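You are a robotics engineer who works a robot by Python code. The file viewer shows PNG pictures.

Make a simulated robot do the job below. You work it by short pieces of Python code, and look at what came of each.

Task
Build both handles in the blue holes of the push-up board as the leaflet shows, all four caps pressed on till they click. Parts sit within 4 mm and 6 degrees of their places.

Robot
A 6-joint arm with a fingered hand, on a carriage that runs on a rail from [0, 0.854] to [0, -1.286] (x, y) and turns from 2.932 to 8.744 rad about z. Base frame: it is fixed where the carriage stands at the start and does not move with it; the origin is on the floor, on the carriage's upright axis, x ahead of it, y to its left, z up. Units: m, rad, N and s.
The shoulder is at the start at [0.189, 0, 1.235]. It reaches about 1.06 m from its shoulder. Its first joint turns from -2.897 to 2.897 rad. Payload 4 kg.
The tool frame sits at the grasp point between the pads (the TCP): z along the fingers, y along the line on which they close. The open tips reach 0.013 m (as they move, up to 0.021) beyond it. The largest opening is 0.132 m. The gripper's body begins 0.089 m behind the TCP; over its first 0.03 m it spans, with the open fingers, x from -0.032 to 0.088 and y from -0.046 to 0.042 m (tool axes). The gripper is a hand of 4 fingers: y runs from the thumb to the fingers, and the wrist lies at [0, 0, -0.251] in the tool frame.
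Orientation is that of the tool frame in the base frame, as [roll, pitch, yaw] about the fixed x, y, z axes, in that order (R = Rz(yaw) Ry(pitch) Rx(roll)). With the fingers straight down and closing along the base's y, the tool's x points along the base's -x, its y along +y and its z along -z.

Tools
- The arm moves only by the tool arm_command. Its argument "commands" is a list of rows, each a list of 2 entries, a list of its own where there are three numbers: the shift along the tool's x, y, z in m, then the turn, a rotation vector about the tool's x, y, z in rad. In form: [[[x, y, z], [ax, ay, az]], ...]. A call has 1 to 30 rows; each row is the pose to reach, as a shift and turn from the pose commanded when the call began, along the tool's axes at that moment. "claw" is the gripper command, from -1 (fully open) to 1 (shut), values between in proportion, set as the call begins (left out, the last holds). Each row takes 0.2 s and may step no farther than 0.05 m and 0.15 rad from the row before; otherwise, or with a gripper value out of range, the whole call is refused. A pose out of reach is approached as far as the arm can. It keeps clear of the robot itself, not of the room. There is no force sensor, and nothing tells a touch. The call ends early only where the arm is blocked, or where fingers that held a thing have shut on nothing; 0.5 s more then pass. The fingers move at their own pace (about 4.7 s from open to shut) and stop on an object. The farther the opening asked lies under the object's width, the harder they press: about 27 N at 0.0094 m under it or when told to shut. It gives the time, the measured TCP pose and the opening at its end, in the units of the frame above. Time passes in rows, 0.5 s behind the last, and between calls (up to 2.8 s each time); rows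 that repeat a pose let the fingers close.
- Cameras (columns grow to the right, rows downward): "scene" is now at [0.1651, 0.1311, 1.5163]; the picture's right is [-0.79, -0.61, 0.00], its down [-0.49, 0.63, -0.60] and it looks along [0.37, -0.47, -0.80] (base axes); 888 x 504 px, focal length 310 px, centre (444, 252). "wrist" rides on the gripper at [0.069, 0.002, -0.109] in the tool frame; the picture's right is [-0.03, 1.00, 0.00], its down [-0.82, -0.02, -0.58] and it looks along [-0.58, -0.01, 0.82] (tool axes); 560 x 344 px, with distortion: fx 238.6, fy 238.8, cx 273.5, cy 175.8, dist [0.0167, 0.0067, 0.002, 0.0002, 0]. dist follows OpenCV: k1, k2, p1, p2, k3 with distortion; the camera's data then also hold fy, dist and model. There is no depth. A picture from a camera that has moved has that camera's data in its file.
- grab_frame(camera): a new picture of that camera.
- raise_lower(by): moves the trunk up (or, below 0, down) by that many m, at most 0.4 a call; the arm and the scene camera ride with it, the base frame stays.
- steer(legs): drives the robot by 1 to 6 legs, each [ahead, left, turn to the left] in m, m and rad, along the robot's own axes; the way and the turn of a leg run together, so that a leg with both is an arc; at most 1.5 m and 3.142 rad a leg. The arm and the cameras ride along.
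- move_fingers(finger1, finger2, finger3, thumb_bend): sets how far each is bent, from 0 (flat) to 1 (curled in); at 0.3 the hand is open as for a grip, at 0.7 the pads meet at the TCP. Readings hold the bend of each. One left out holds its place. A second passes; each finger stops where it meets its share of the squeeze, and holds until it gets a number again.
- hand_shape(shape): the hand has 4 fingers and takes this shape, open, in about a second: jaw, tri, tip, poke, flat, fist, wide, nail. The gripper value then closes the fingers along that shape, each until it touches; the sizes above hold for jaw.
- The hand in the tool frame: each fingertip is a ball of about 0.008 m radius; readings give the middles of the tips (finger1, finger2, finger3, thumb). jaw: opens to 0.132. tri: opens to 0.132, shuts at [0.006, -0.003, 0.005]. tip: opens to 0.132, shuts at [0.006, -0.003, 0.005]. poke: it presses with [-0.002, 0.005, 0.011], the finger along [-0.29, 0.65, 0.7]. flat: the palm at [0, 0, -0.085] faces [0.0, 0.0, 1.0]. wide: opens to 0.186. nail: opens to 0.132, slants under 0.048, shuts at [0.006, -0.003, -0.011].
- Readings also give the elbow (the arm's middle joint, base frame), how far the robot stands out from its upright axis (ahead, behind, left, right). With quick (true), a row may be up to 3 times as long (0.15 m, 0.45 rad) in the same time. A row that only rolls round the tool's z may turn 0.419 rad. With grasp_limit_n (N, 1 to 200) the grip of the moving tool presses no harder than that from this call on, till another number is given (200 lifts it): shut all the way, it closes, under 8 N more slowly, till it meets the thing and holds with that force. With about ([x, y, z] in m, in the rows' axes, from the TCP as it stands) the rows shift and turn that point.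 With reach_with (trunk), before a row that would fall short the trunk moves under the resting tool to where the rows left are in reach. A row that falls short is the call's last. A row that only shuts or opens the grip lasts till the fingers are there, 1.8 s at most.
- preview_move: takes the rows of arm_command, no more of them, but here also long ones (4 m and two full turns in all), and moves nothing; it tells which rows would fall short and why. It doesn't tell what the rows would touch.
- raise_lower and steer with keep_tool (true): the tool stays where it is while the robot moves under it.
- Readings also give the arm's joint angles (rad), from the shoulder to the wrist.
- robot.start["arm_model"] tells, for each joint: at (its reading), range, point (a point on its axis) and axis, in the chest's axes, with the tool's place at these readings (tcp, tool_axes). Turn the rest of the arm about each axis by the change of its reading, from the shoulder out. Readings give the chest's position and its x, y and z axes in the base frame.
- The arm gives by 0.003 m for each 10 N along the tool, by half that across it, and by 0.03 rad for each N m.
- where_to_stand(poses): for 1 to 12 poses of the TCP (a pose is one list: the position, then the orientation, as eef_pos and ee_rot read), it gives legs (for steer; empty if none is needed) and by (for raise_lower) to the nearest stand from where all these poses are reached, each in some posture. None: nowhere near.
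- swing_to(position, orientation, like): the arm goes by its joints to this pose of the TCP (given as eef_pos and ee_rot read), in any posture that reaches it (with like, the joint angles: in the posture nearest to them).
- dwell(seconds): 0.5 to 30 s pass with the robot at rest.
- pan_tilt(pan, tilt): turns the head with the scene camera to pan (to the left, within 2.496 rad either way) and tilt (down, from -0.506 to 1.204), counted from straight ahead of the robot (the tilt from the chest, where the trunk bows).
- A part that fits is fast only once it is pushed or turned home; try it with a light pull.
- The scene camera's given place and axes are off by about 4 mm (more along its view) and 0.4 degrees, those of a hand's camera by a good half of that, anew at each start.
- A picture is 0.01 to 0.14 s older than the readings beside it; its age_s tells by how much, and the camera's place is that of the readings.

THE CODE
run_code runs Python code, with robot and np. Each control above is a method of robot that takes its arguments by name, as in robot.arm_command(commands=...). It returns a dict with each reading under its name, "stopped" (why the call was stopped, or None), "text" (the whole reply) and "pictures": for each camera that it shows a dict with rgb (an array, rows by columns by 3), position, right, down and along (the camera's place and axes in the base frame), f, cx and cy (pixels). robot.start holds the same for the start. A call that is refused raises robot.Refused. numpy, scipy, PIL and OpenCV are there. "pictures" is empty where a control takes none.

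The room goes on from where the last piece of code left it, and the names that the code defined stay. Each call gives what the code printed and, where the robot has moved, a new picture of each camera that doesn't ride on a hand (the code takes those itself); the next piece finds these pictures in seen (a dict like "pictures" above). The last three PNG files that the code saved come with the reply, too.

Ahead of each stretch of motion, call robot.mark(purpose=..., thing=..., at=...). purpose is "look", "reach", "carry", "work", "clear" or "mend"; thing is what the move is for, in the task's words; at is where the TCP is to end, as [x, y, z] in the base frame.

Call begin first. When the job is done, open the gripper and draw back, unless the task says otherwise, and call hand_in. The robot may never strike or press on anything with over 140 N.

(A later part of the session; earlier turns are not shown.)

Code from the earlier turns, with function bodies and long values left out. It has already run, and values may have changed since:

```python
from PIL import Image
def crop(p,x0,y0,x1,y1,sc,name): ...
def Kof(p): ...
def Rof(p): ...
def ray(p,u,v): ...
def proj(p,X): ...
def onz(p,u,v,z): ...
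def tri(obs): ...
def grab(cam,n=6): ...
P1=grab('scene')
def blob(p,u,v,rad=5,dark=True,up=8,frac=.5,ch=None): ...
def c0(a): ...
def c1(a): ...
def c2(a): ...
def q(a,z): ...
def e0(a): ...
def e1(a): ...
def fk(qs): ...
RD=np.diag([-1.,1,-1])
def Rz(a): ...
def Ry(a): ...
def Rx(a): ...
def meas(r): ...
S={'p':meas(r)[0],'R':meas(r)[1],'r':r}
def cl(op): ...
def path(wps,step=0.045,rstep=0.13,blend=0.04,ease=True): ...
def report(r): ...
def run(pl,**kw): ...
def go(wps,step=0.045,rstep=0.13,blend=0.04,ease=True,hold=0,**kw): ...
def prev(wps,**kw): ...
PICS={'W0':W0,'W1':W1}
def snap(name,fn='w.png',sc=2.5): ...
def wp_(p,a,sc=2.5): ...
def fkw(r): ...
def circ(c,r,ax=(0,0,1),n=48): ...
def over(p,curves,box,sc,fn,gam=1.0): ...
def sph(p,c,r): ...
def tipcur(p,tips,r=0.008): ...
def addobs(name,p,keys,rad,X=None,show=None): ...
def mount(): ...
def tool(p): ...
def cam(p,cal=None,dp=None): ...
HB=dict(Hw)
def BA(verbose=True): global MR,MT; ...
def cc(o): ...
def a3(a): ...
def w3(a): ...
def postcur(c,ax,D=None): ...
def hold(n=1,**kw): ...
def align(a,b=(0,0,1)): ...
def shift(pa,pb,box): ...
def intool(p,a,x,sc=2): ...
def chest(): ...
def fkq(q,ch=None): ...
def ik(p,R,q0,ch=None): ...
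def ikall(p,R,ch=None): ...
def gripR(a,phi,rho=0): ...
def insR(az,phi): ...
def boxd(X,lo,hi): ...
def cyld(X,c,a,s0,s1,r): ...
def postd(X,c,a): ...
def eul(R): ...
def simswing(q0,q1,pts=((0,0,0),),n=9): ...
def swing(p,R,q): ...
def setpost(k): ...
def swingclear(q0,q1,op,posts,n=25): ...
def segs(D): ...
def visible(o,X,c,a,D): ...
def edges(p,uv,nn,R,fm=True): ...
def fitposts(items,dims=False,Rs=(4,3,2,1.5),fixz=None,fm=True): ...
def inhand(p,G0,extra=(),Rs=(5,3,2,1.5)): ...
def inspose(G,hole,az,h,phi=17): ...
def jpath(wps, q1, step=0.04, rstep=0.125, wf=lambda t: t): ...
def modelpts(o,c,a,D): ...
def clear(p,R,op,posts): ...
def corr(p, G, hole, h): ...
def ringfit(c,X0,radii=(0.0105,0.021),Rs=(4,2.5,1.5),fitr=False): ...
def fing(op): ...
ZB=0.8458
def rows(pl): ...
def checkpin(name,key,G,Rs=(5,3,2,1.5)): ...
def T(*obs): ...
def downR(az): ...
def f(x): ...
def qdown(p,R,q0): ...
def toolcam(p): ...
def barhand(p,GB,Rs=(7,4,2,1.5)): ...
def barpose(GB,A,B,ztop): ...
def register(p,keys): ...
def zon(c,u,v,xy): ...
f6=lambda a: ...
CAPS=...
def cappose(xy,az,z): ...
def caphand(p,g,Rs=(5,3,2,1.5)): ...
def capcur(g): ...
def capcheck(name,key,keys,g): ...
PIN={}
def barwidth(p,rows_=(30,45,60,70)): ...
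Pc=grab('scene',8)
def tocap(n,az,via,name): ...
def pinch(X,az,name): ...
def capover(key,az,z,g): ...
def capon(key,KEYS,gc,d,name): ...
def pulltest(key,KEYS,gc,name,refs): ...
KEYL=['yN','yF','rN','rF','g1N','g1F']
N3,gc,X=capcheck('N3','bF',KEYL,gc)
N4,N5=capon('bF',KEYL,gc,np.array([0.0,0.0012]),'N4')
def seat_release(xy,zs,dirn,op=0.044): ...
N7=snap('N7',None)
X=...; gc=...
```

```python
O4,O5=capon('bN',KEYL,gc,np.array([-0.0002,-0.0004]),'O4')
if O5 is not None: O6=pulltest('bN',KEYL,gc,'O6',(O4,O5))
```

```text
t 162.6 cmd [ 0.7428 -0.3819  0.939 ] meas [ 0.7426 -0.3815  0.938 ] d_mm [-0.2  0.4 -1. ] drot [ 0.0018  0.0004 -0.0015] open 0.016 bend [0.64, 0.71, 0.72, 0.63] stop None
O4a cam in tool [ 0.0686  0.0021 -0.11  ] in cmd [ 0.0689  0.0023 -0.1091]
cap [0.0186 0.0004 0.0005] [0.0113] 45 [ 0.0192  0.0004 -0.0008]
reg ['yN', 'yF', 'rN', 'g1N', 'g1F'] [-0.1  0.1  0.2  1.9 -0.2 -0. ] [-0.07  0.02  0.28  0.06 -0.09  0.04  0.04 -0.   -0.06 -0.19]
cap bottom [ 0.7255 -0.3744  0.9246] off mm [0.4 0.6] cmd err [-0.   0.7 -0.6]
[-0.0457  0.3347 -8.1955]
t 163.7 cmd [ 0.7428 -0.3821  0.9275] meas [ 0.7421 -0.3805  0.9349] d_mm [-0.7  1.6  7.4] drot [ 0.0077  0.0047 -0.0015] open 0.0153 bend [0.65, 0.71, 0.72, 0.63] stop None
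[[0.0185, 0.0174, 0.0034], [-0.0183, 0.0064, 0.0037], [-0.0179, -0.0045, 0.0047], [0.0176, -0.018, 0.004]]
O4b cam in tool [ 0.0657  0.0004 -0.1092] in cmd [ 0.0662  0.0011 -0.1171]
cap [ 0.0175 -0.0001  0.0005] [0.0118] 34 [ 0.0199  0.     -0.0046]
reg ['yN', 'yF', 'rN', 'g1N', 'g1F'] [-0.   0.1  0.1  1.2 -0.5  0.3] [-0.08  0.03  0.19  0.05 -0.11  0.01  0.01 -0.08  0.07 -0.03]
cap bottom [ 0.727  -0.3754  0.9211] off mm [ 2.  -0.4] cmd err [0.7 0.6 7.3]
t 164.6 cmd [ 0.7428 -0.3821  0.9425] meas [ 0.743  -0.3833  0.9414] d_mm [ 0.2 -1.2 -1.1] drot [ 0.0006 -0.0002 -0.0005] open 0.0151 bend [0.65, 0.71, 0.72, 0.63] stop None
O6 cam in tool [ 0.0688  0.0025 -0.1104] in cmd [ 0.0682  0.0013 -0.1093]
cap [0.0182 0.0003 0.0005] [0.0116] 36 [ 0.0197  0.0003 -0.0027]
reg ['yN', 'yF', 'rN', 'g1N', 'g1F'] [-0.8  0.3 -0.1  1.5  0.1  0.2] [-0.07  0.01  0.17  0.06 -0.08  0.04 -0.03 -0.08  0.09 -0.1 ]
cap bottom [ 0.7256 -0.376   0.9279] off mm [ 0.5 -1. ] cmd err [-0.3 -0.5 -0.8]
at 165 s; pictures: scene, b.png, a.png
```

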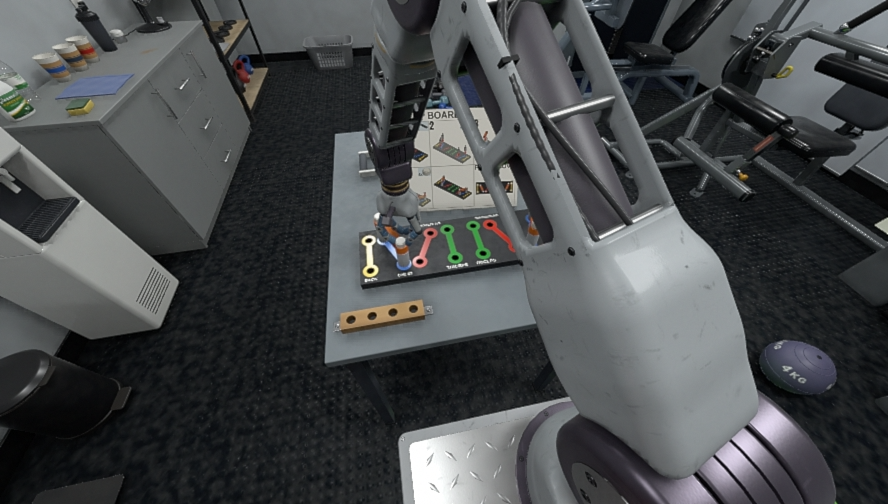

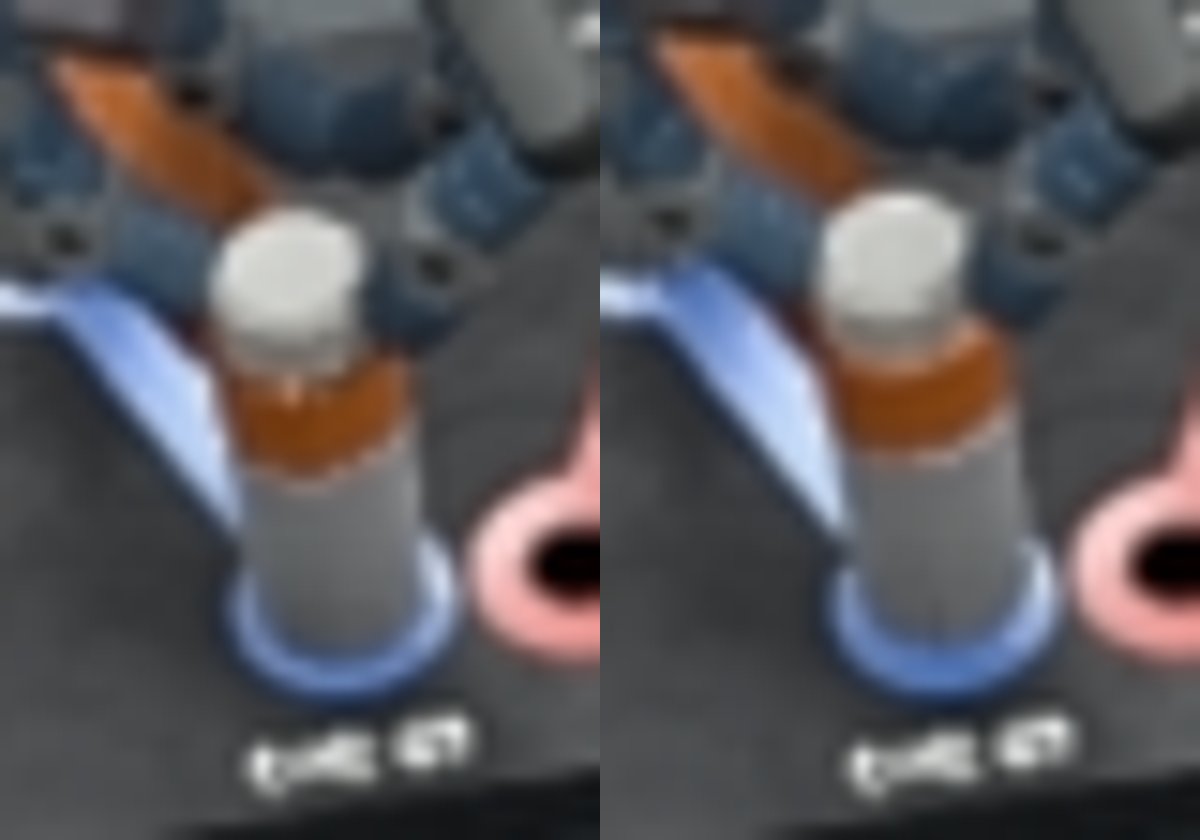

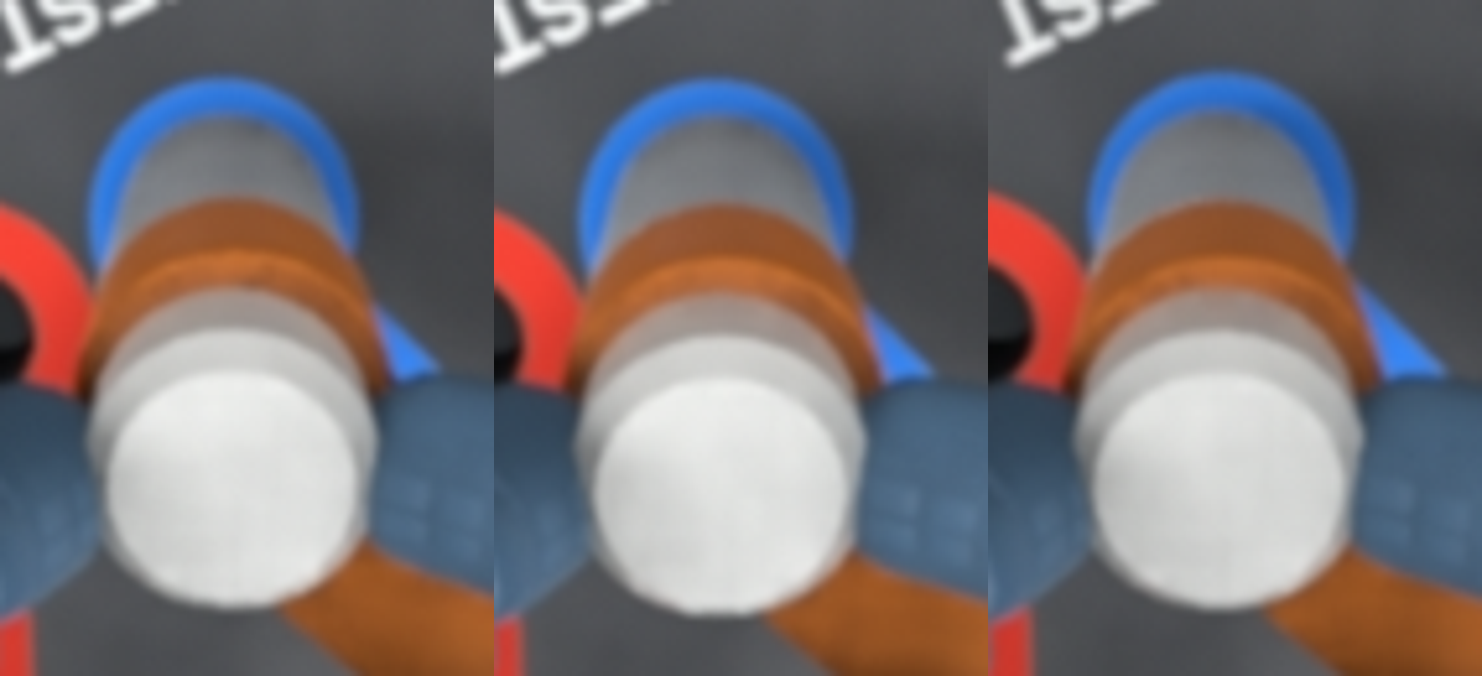

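```python
r=seat_release(np.array([0.7428,-0.3819]),0.936,(-1,0))
O7=snap('O7',None); crop(O7,100,0,460,300,3,'b.png')
robot.mark(purpose='clear',thing='push-up board',at=[0.50,-0.76,1.0])
r=go([([0.66,-0.43,1.015],None),([0.50,-0.76,1.0],RD)],claw=-1); print(r['text'])
F1=snap('F1',None); F1=snap('F1',None); PF=grab('scene',8); PF['dp']=P1['dp']
def hcur(ks): return sum([[circ(np.r_[HB[k][:2],z],rr) for z,rr in ((ZB,.0157),(0.901,.0163),(0.921,.0163),(0.936,.0113))] for k in ks],[])
c=register(F1,['y2N','y2F','r2N','r2F','g2N','g2F'])
Image.fromarray(np.hstack([over(c,hcur(['b2N','b2F']),(220,210,320,344),7,None),over(c,[],(220,210,320,344),7,None)])).save('a.png')
Image.fromarray(np.hstack([over(cam(PF),hcur(['bN','bF']),(360,205,425,280),12,None),over(cam(PF),hcur(['b2N','b2F']),(505,185,570,260),12,None)])).save('c.png')
```

```text
t 165.3 cmd [ 0.7428 -0.3819  0.931 ] meas [ 0.7434 -0.3826  0.9357] d_mm [ 0.6 -0.7  4.7] drot [ 0.0037 -0.0003 -0.0005] open 0.0151 bend [0.65, 0.71, 0.72, 0.63] stop None
t 167.4 cmd [ 0.7368 -0.3819  0.976 ] meas [ 0.7355 -0.3811  0.976 ] d_mm [-1.3  0.8 -0. ] drot [ 0.0034 -0.0012 -0.0005] open 0.0443 bend [0.56, 0.56, 0.57, 0.57] stop None
O7 cam in tool [ 0.0669  0.0026 -0.1102] in cmd [ 0.0684  0.0026 -0.1102]
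t 170.3 cmd [ 0.5  -0.76  1.  ] meas [ 0.4997 -0.76    0.9992] d_mm [-0.3 -0.  -0.8] drot [ 0.0016 -0.     -0.0046] open 0.1314 bend [0.3, 0.3, 0.3, 0.3] stop None
clock: 170.3
eef_pos: [0.4997, -0.76, 0.9992]
ee_rot: [3.14, 0.0, 3.137]
opening: 0.1314
shape: jaw
bend: [0.3, 0.3, 0.3, 0.3]
fingertips: [[0.0184, 0.0743, 0.0046], [-0.0176, 0.0749, 0.0049], [-0.0179, -0.0744, 0.0052], [0.018, -0.0737, 0.0047]]
joint angles: [0.583, 0.457, 0.0, 2.381, 0.0, 0.304, -2.154]
elbow: [0.3748, -0.6764, 1.5971]
joints allow a turn about the tool's z of: [5.061, -0.873]
trunk travel left (down, up): [-0.549, 0.079]
robot x, y, heading: [-0.0001, -0.5524, -0.011]
stands out: [0.563, 0.3, 1.636, 0.965]
chest position: [0.1887, -0.5531, 1.2339]
chest axes: [[1.0, -0.0044, 0.0], [0.0044, 1.0, 0.0], [0.0, 0.0, 1.0]]
head pan, tilt: [-0.202, 0.881]
F1 cam in tool [ 0.0687  0.0018 -0.1097] in cmd [ 0.069   0.0019 -0.1089]
F1 cam in tool [ 0.0687  0.0018 -0.1097] in cmd [ 0.069   0.0019 -0.1089]
reg ['y2N', 'y2F', 'r2N', 'r2F', 'g2N', 'g2F'] [-0.3  0.3  0.7 -0.   0.   0. ] [-0.18  0.   -0.02  0.07  0.22 -0.02 -0.03 -0.13  0.09  0.12 -0.04 -0.04]
at 170 s; pictures: scene, b.png, a.png, c.png
```

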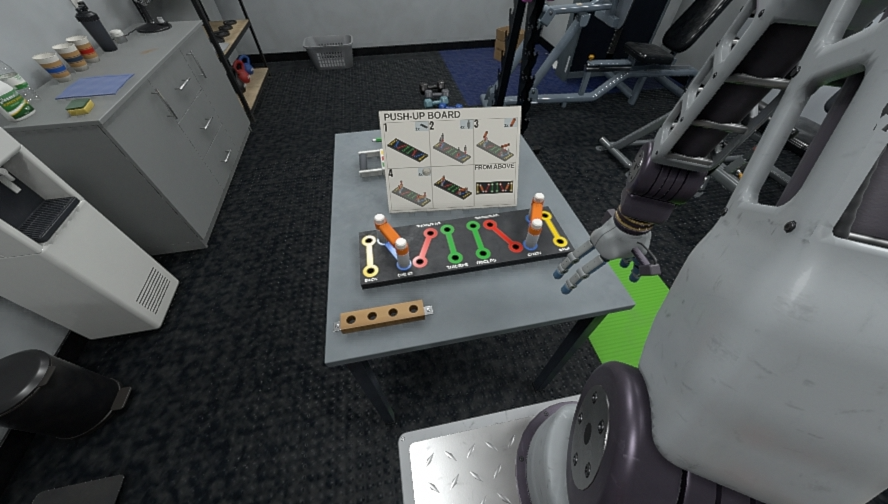

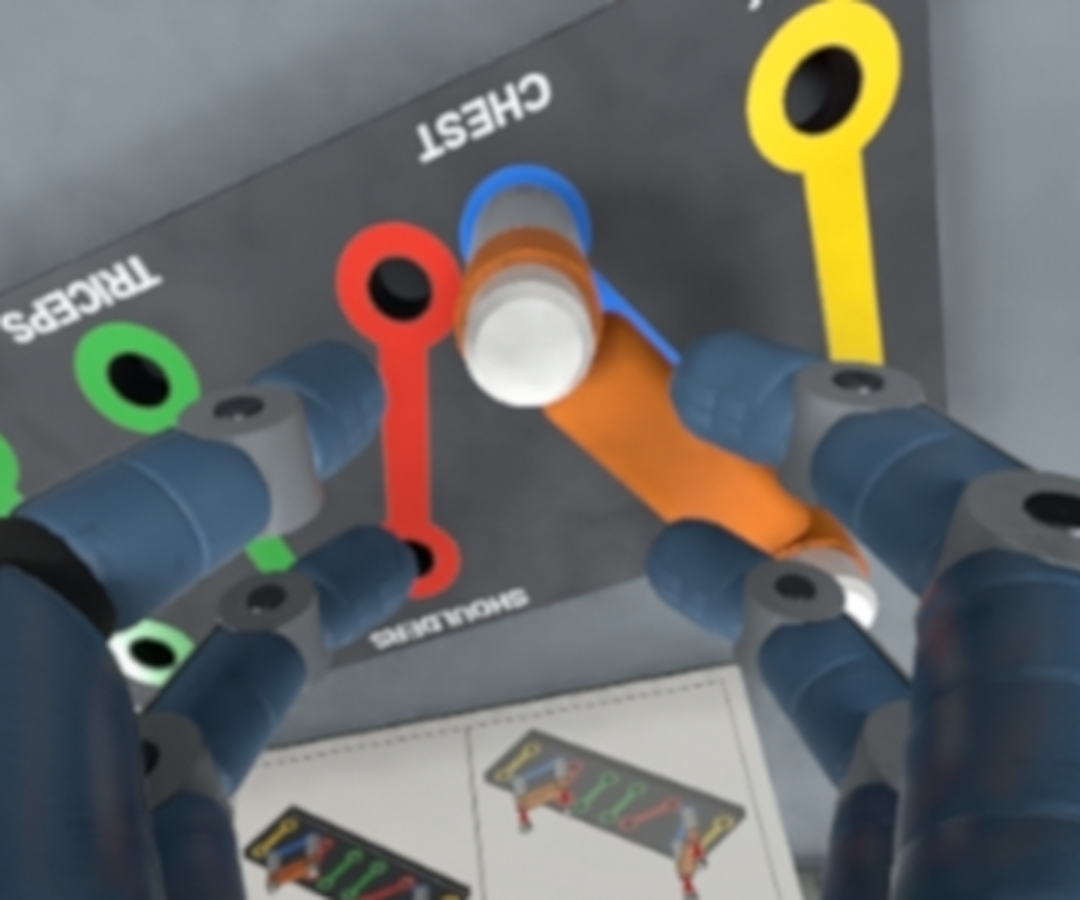

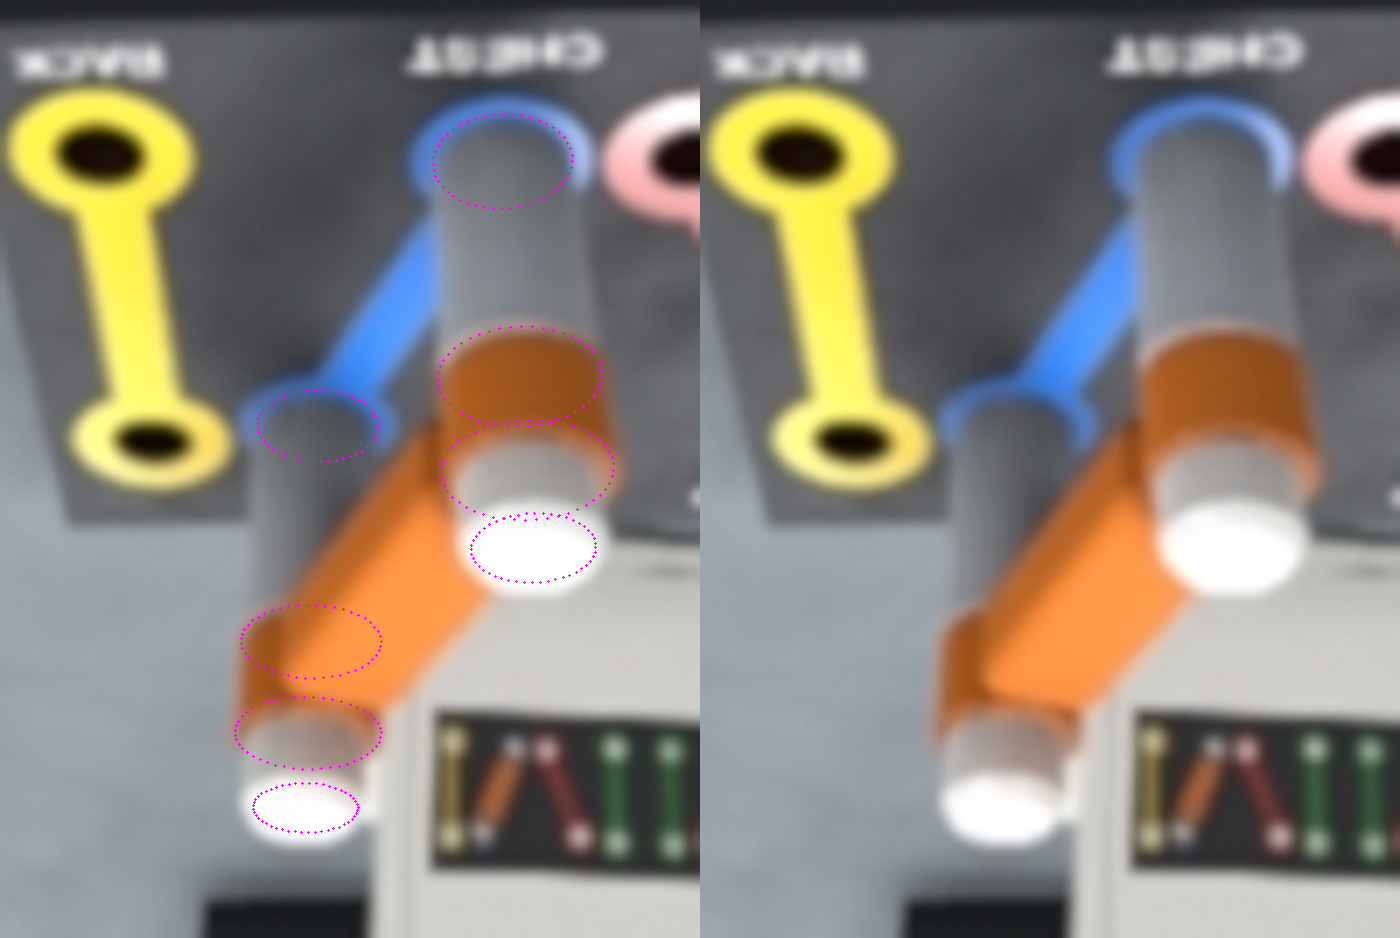

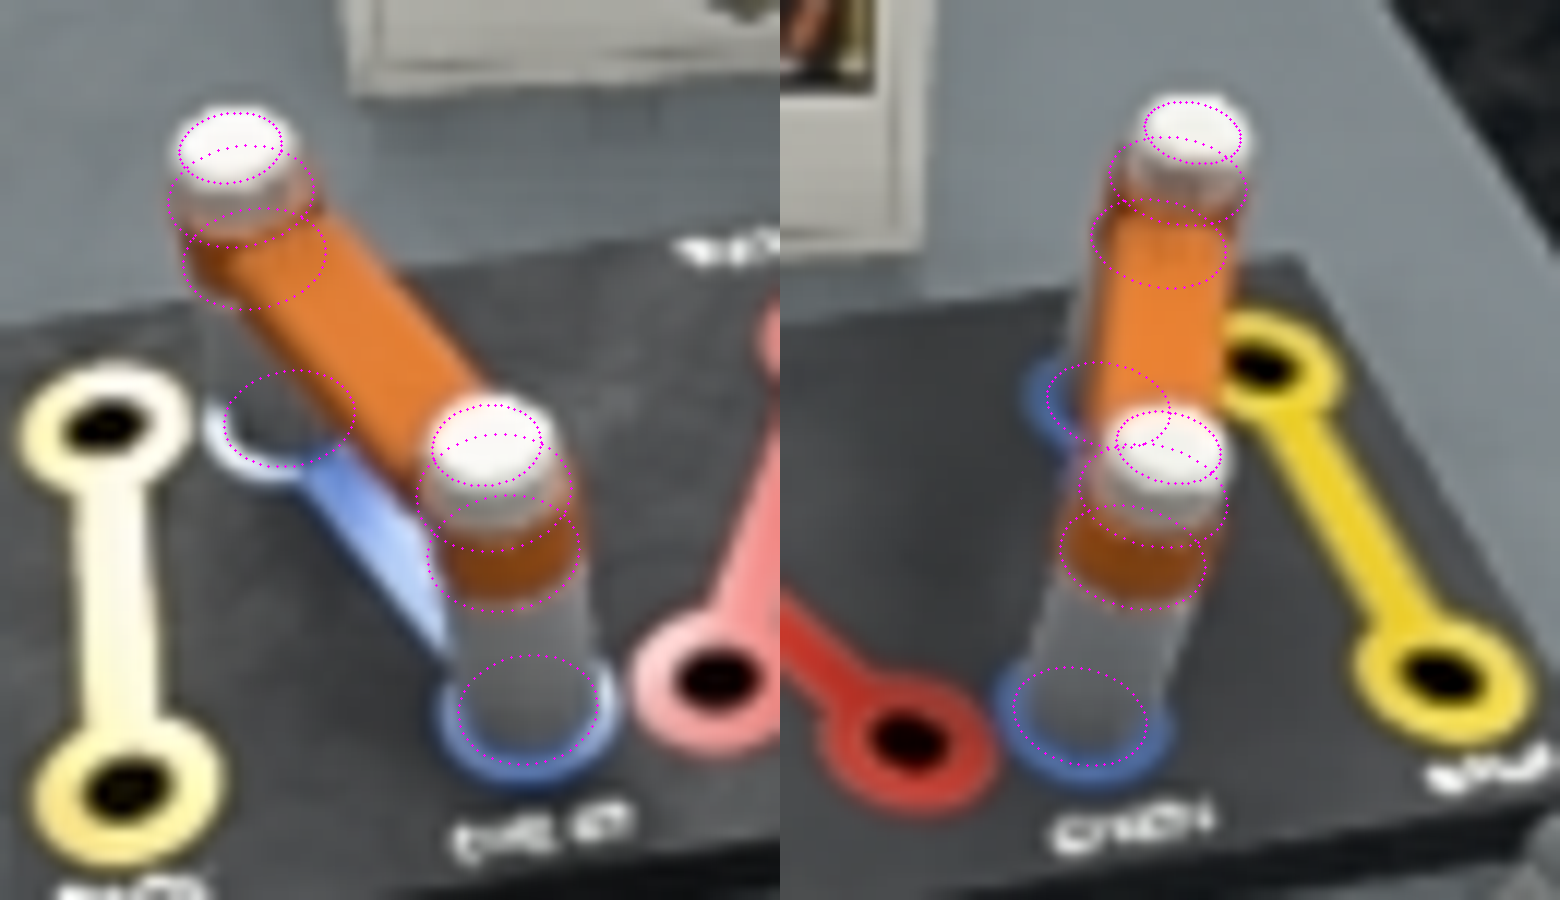

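```python
m=(HB['b2N']+HB['b2F'])/2; Rh=downR(np.degrees(np.arctan2(*(HB['b2N']-HB['b2F'])[[1,0]]))); ph=np.r_[m[:2],0.918]-Rh@[0,0.0008,0]
robot.mark(purpose='reach',thing='right handle, to check its caps after the jolt',at=ph.tolist())
r=go([(ph+[-0.01,0,0.075],Rh),(ph,Rh)],step=0.024,blend=.03,claw=cl(0.038))
V1=snap('V1',None); Pa=grab('scene',8)
tc=toolcam(V1); over(tc,[circ(np.array([s*.055,0.0008,-0.004]),.0163) for s in (1,-1)],(130,0,430,300),3.3,'a.png');
```

```text
t 173.9 cmd [ 0.7742 -0.7628  0.918 ] meas [ 0.776  -0.7626  0.9165] d_mm [ 1.8  0.2 -1.5] drot [-0.0003 -0.0021 -0.0001] open 0.037 bend [0.59, 0.58, 0.58, 0.59] stop None
V1 cam in tool [ 0.0699  0.0011 -0.1103] in cmd [ 0.0687  0.0021 -0.1087]
at 174 s; pictures: scene, a.png
```

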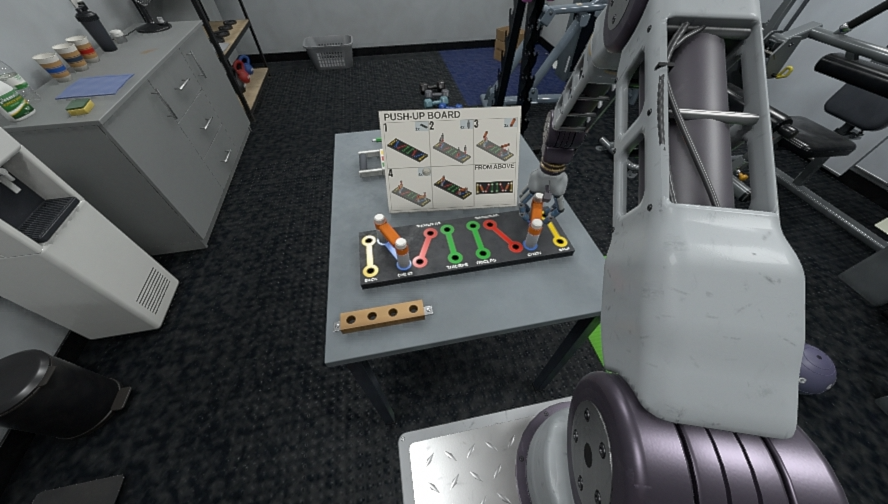

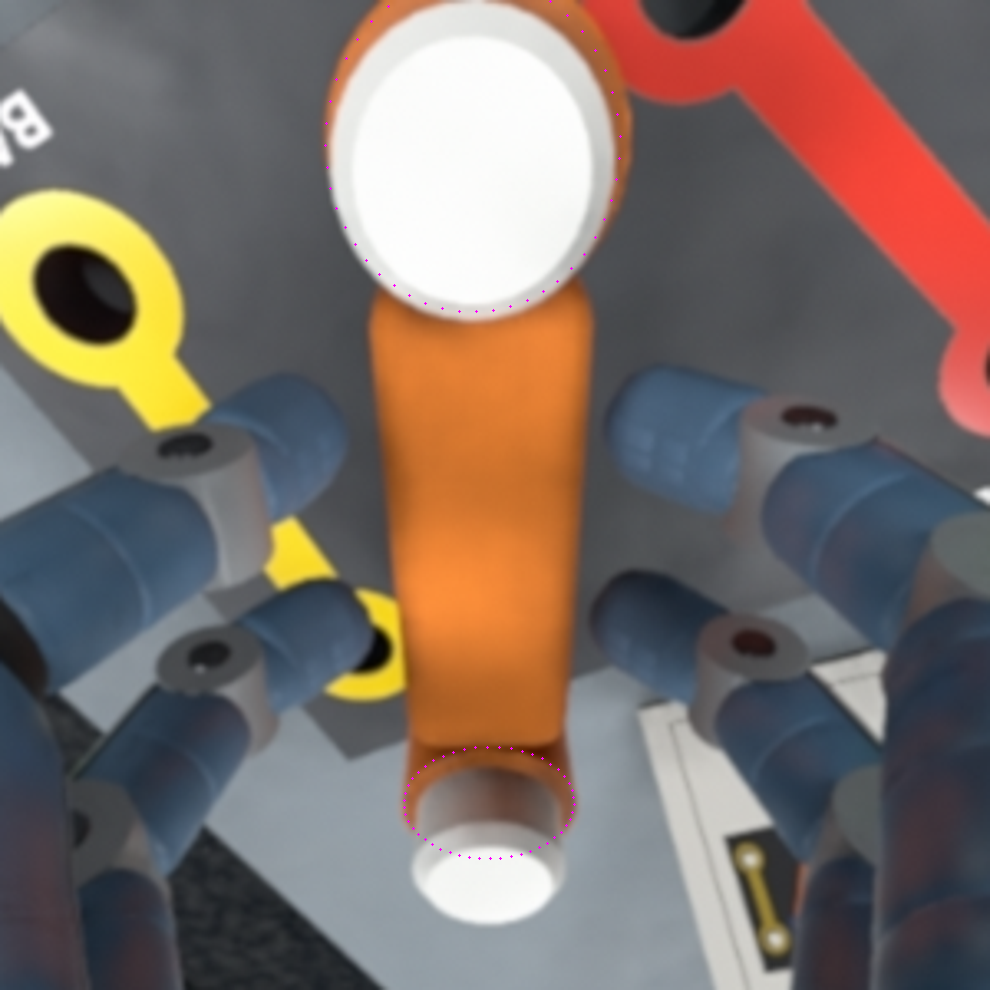

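```python
r=hold(1,claw=1,grasp_limit_n=14); Pa=grab('scene',8)
robot.mark(purpose='work',thing='light pull on the right handle',at=(ph+[0,0,.009]).tolist())
r=run([(ph+[0,0,d],Rh) for d in (0.003,0.006,0.009)]); Pb=grab('scene',8); V2=snap('V2',None)
Image.fromarray(np.hstack([over(q_,[],(516,188,556,256),15,None,.8) for q_ in (Pa,Pb)])).save('a.png')
Image.fromarray(np.hstack([over(q_,[],(170,0,380,300),3,None) for q_ in (V1,V2)])).save('b.png')
```

```text
t 175.1 cmd [ 0.7742 -0.7628  0.918 ] meas [ 0.7758 -0.7626  0.9162] d_mm [ 1.6  0.2 -1.8] drot [-0.0007 -0.003   0.0019] open 0.0243 bend [0.63, 0.63, 0.63, 0.63] stop None
t 176.1 cmd [ 0.7742 -0.7628  0.927 ] meas [ 0.774  -0.7639  0.9267] d_mm [-0.2 -1.1 -0.3] drot [-0.0007 -0.003   0.0019] open 0.0242 bend [0.63, 0.63, 0.63, 0.63] stop None
V2 cam in tool [ 0.0696  0.002  -0.11  ] in cmd [ 0.0697  0.0007 -0.1095]
at 176 s; pictures: scene, a.png, b.png
```

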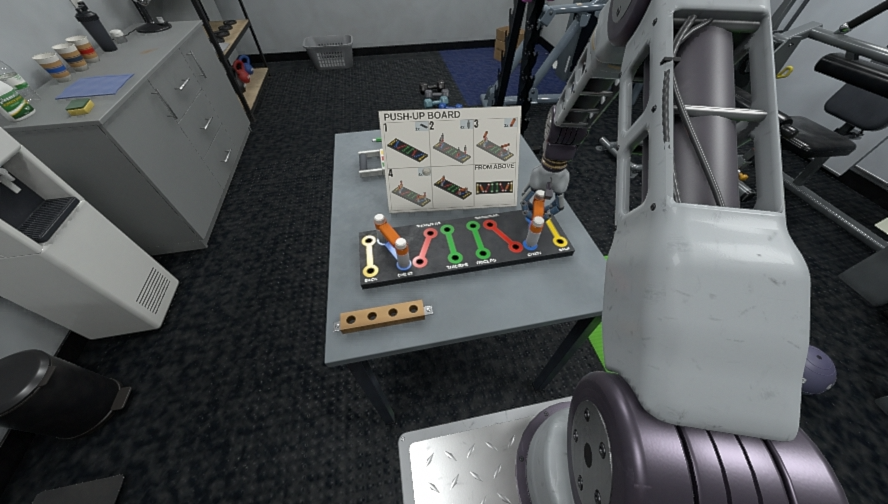

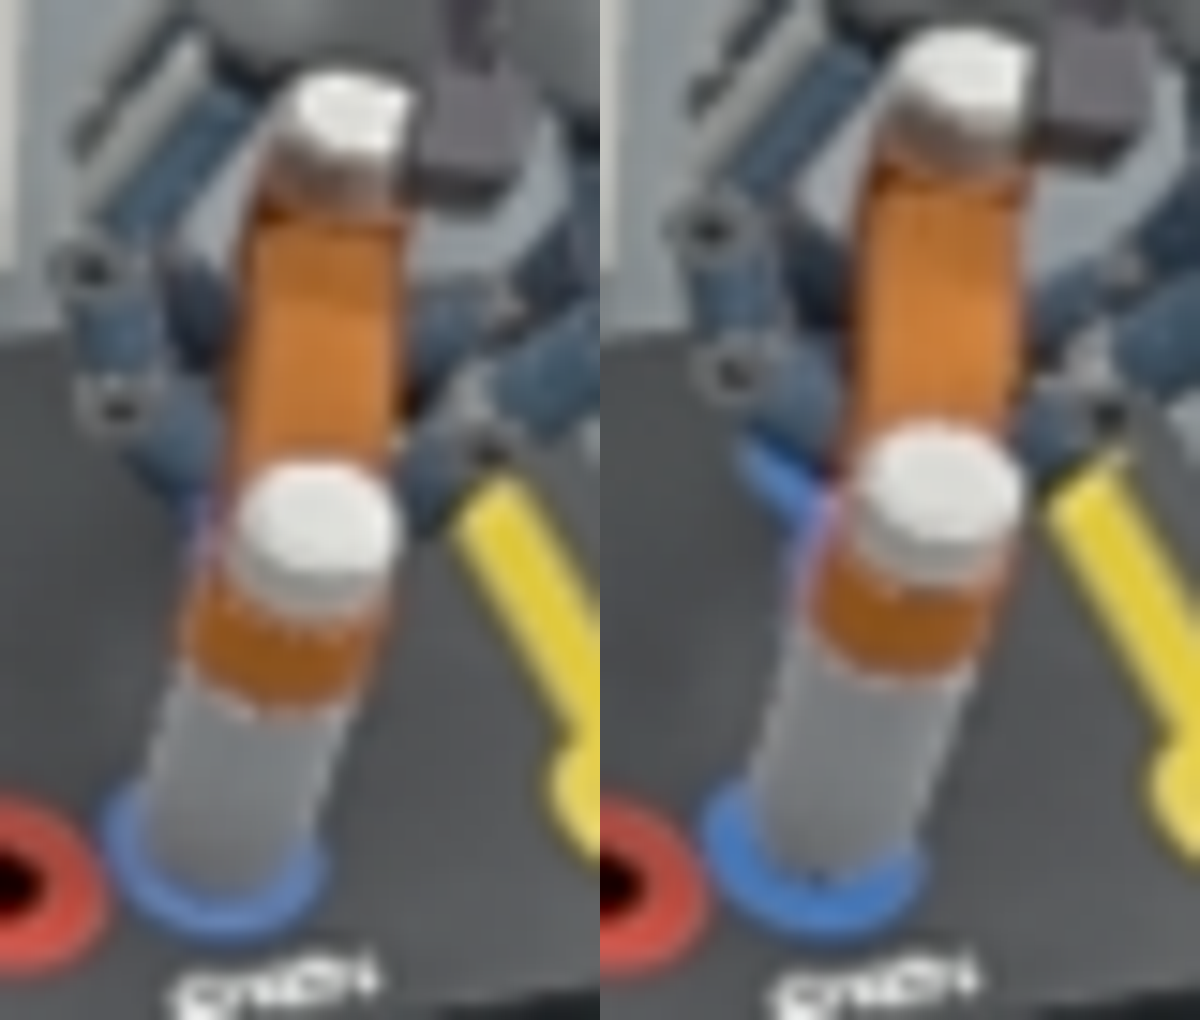

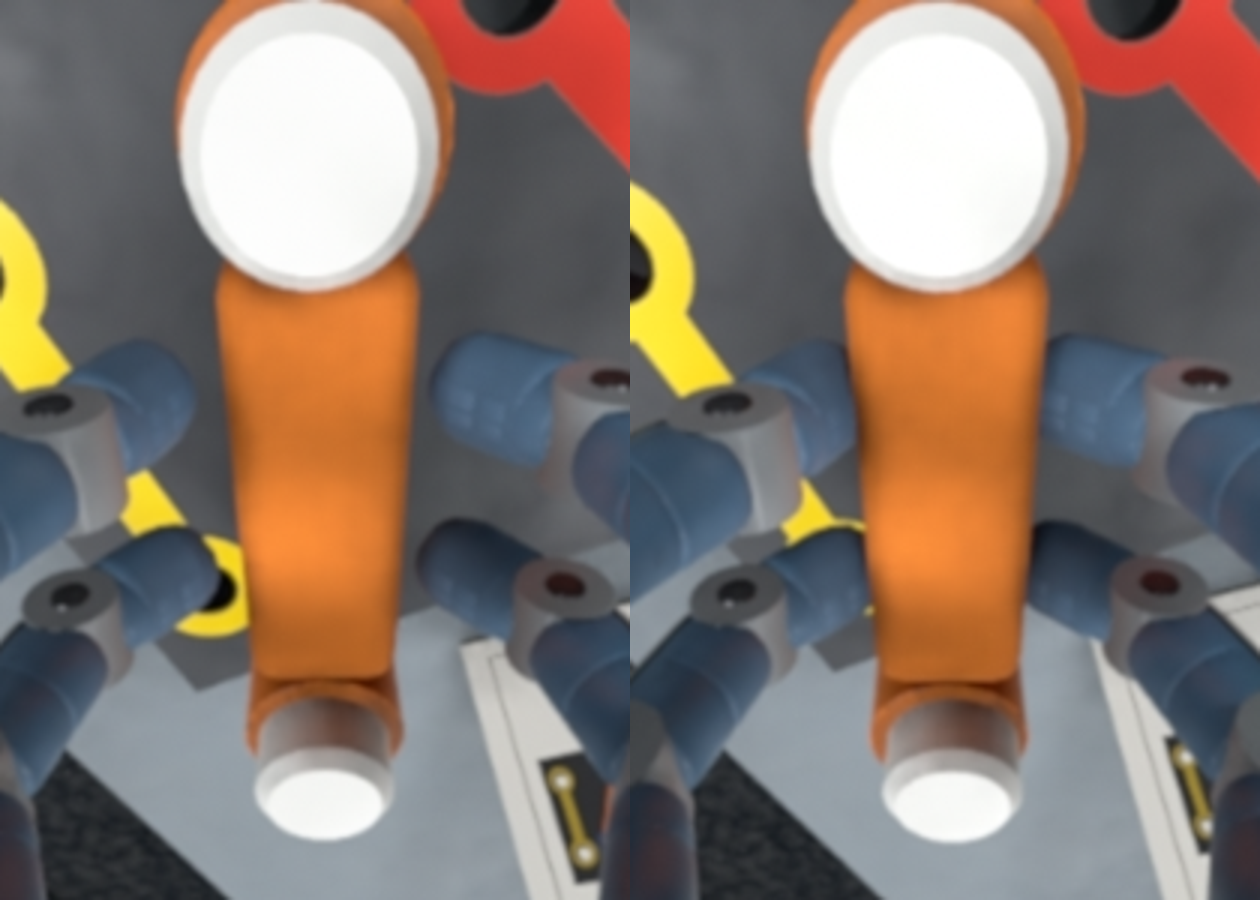

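```python
Image.fromarray(np.hstack([over(cam(dict(q_,dp=P1['dp'])),[circ(np.r_[HB['b2F'][:2],ZB],.0157)],(520,206,540,228),24,None,.8) for q_ in (PF,Pc,Pb)])).save('a.png')
for q_ in (PF,Pc,Pb): print((q_['rgb'][215:223,524:532,2].astype(int)-q_['rgb'][215:223,524:532,0]))
```

```text
[[   7   18   35   42   26   -1  -43  -98]
 [  11   29   52   57   34   -3  -49 -104]
 [  13   36   63   66   37   -6  -57 -111]
 [  13   37   66   72   43   -5  -61 -111]
 [  10   30   60   75   57    8  -53 -100]
 [   7   19   44   69   67   27  -34  -74]
 [   4   10   26   49   60   34  -18  -50]
 [   4    5   12   27   39   24  -18  -41]]
[[  7  19  36  40  27   6 -25 -71]
 [ 11  30  57  64  42  10 -26 -76]
 [ 13  39  71  81  57  18 -26 -79]
 [ 13  37  73  91  74  34 -18 -80]
 [ 10  29  63  91  91  58  -1 -72]
 [  7  19  46  79  97  80  22 -57]
 [  4  10  27  54  80  80  32 -48]
 [  3   5  12  30  55  60  19 -57]]
[[  9  14  22  27  32  33  28   7]
 [  9  20  30  35  34  31  22  -3]
 [ 11  27  44  50  44  33  16 -13]
 [ 12  33  60  73  66  46  17 -19]
 [ 10  30  61  86  90  70  30 -16]
 [  7  19  46  78  97  88  46  -9]
 [  4  10  25  51  78  86  54  -2]
 [  3   5  11  27  53  68  46  -3]]
at 176 s; pictures: a.png
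```

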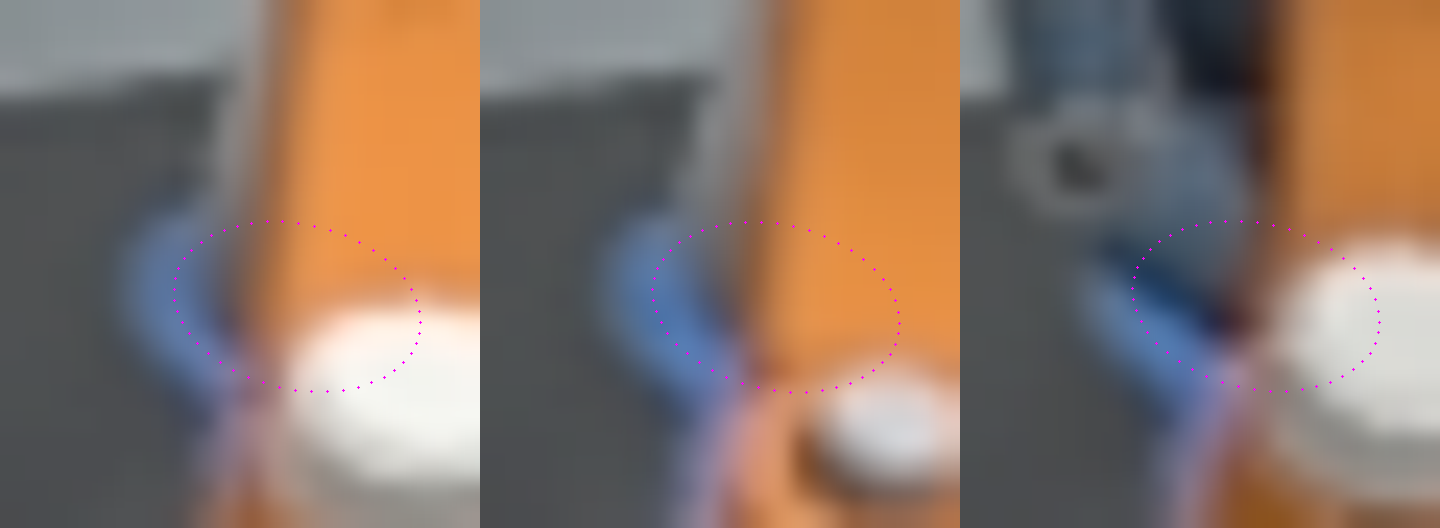

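```python
robot.mark(purpose='work',thing='press the right handle back home',at=ph.tolist())
r=run([(ph+[0,0,d],Rh) for d in (0.003,-0.002,-0.006)])
robot.mark(purpose='clear',thing='push-up board',at=[0.50,-0.76,1.0])
p=ph+[0,0,-0.002]
r=run([(p,Rh)]*4+[(p+[0,0,.012],Rh),(p+[0,0,.035],Rh),(p+[0,0,.06],Rh)],claw=cl(0.044))
r=go([([0.74,-0.762,1.01],None),([0.50,-0.76,1.0],RD)],claw=-1,step=0.028)
F2=snap('F2',None); F2=snap('F2',None); PG=grab('scene',8); PG['dp']=P1['dp']
c=register(F2,['y2N','y2F','r2N','r2F','g2N','g2F'])
Image.fromarray(np.hstack([over(c,hcur(['b2N','b2F']),(220,210,320,344),7,None),over(c,[],(220,210,320,344),7,None)])).save('a.png')
Image.fromarray(np.hstack([over(cam(PG),hcur(['bN','bF']),(360,205,425,280),12,None),over(cam(PG),hcur(['b2N','b2F']),(505,185,570,260),12,None)])).save('b.png')
Image.fromarray(np.hstack([over(q_,[],(315,95,645,375),2.4,None) for q_ in (P1,PG)])).save('c.png')
```

```text
t 176.9 cmd [ 0.7742 -0.7628  0.912 ] meas [ 0.7737 -0.7636  0.916 ] d_mm [-0.5 -0.8  4. ] drot [-0.0012 -0.0039  0.0019] open 0.0244 bend [0.63, 0.63, 0.63, 0.63] stop None
t 178.8 cmd [ 0.7742 -0.7628  0.976 ] meas [ 0.7741 -0.7631  0.9747] d_mm [-0.1 -0.3 -1.3] drot [ 0.001  -0.0016 -0.0021] open 0.0437 bend [0.57, 0.57, 0.57, 0.57] stop None
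t 181.5 cmd [ 0.5  -0.76  1.  ] meas [ 0.4976 -0.7601  0.999 ] d_mm [-2.4 -0.1 -1. ] drot [-0.0006 -0.002   0.0026] open 0.1318 bend [0.3, 0.3, 0.29, 0.3] stop None
F2 cam in tool [ 0.0682  0.0011 -0.11  ] in cmd [ 0.0708  0.0009 -0.1089]
F2 cam in tool [ 0.0682  0.0011 -0.11  ] in cmd [ 0.0708  0.0009 -0.1089]
reg ['y2N', 'y2F', 'r2N', 'r2F', 'g2N', 'g2F'] [ 0.3  0.1  0.2 -0.5  0.2  0.8] [-0.19  0.06  0.02 -0.    0.27  0.08  0.13 -0.22 -0.23  0.1   0.05 -0.04]
at 182 s; pictures: scene, a.png, b.png, c.png
```

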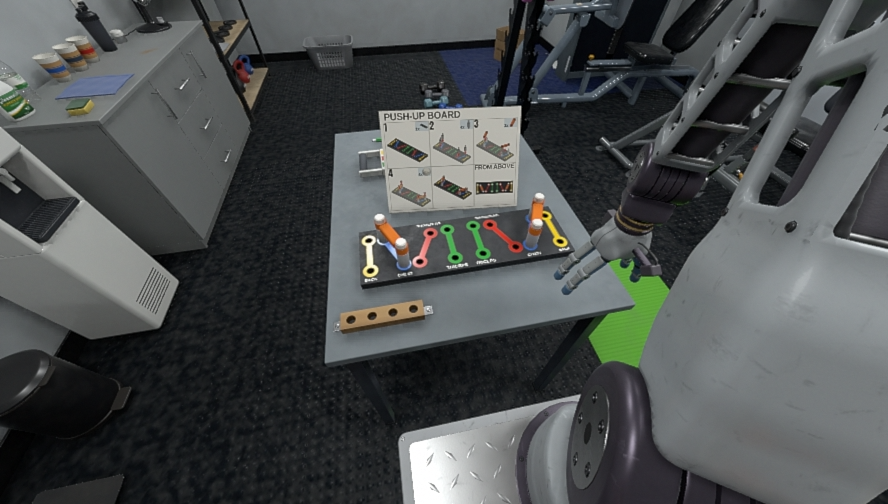

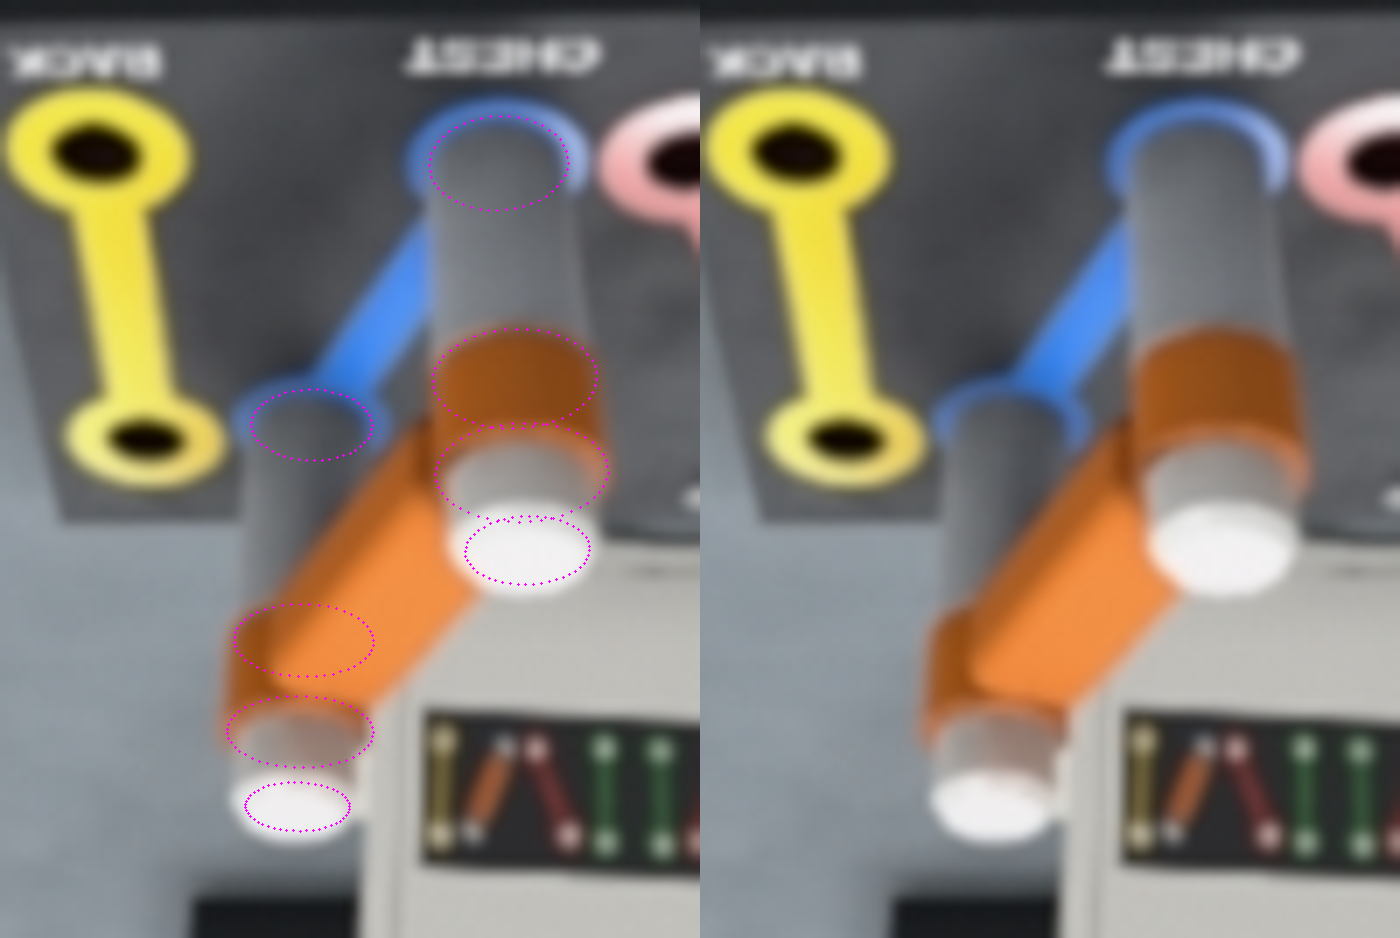

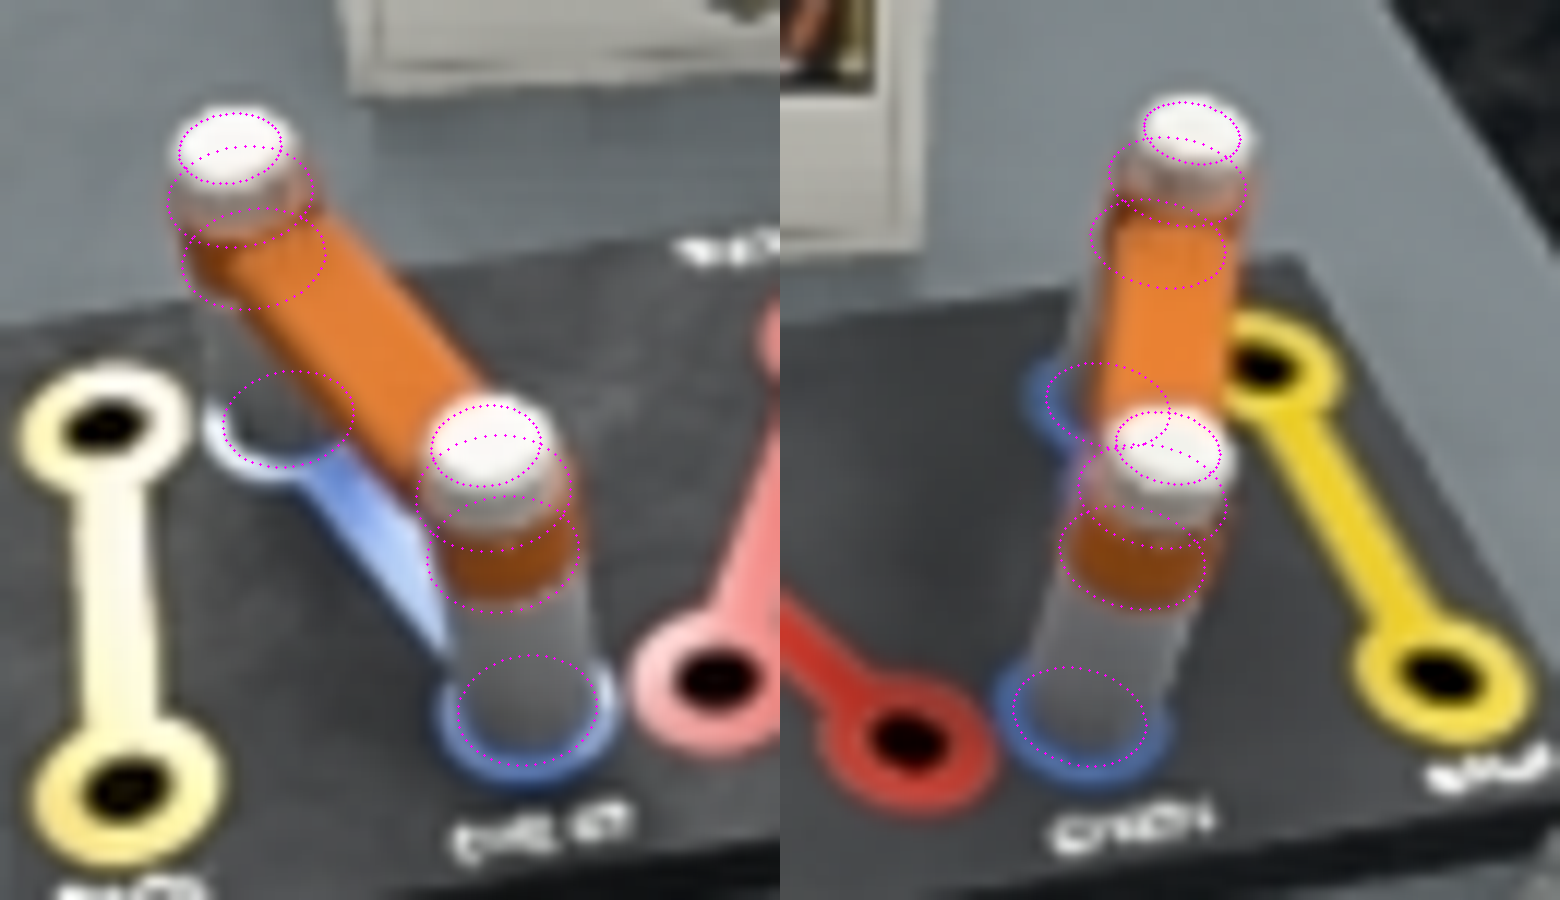

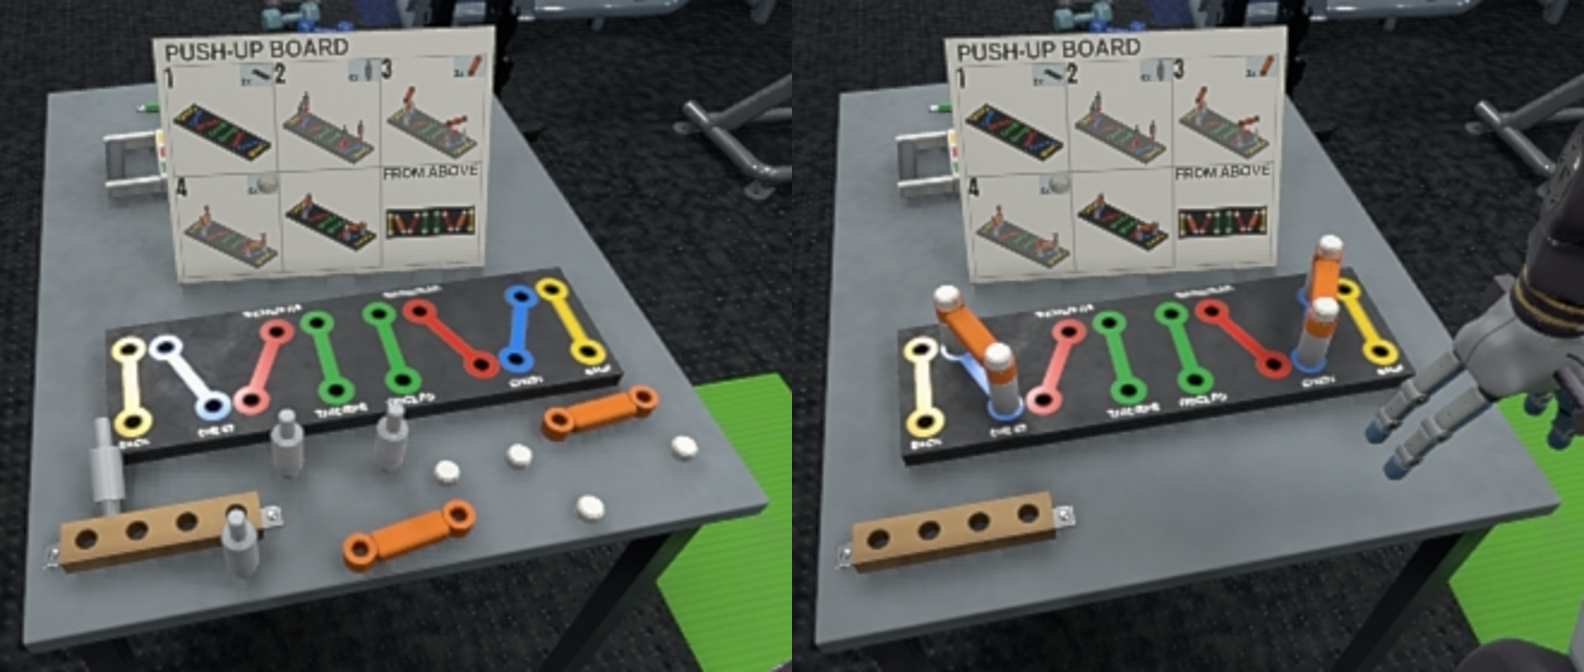

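Request:
hand_in()

```text
Handed in.
```

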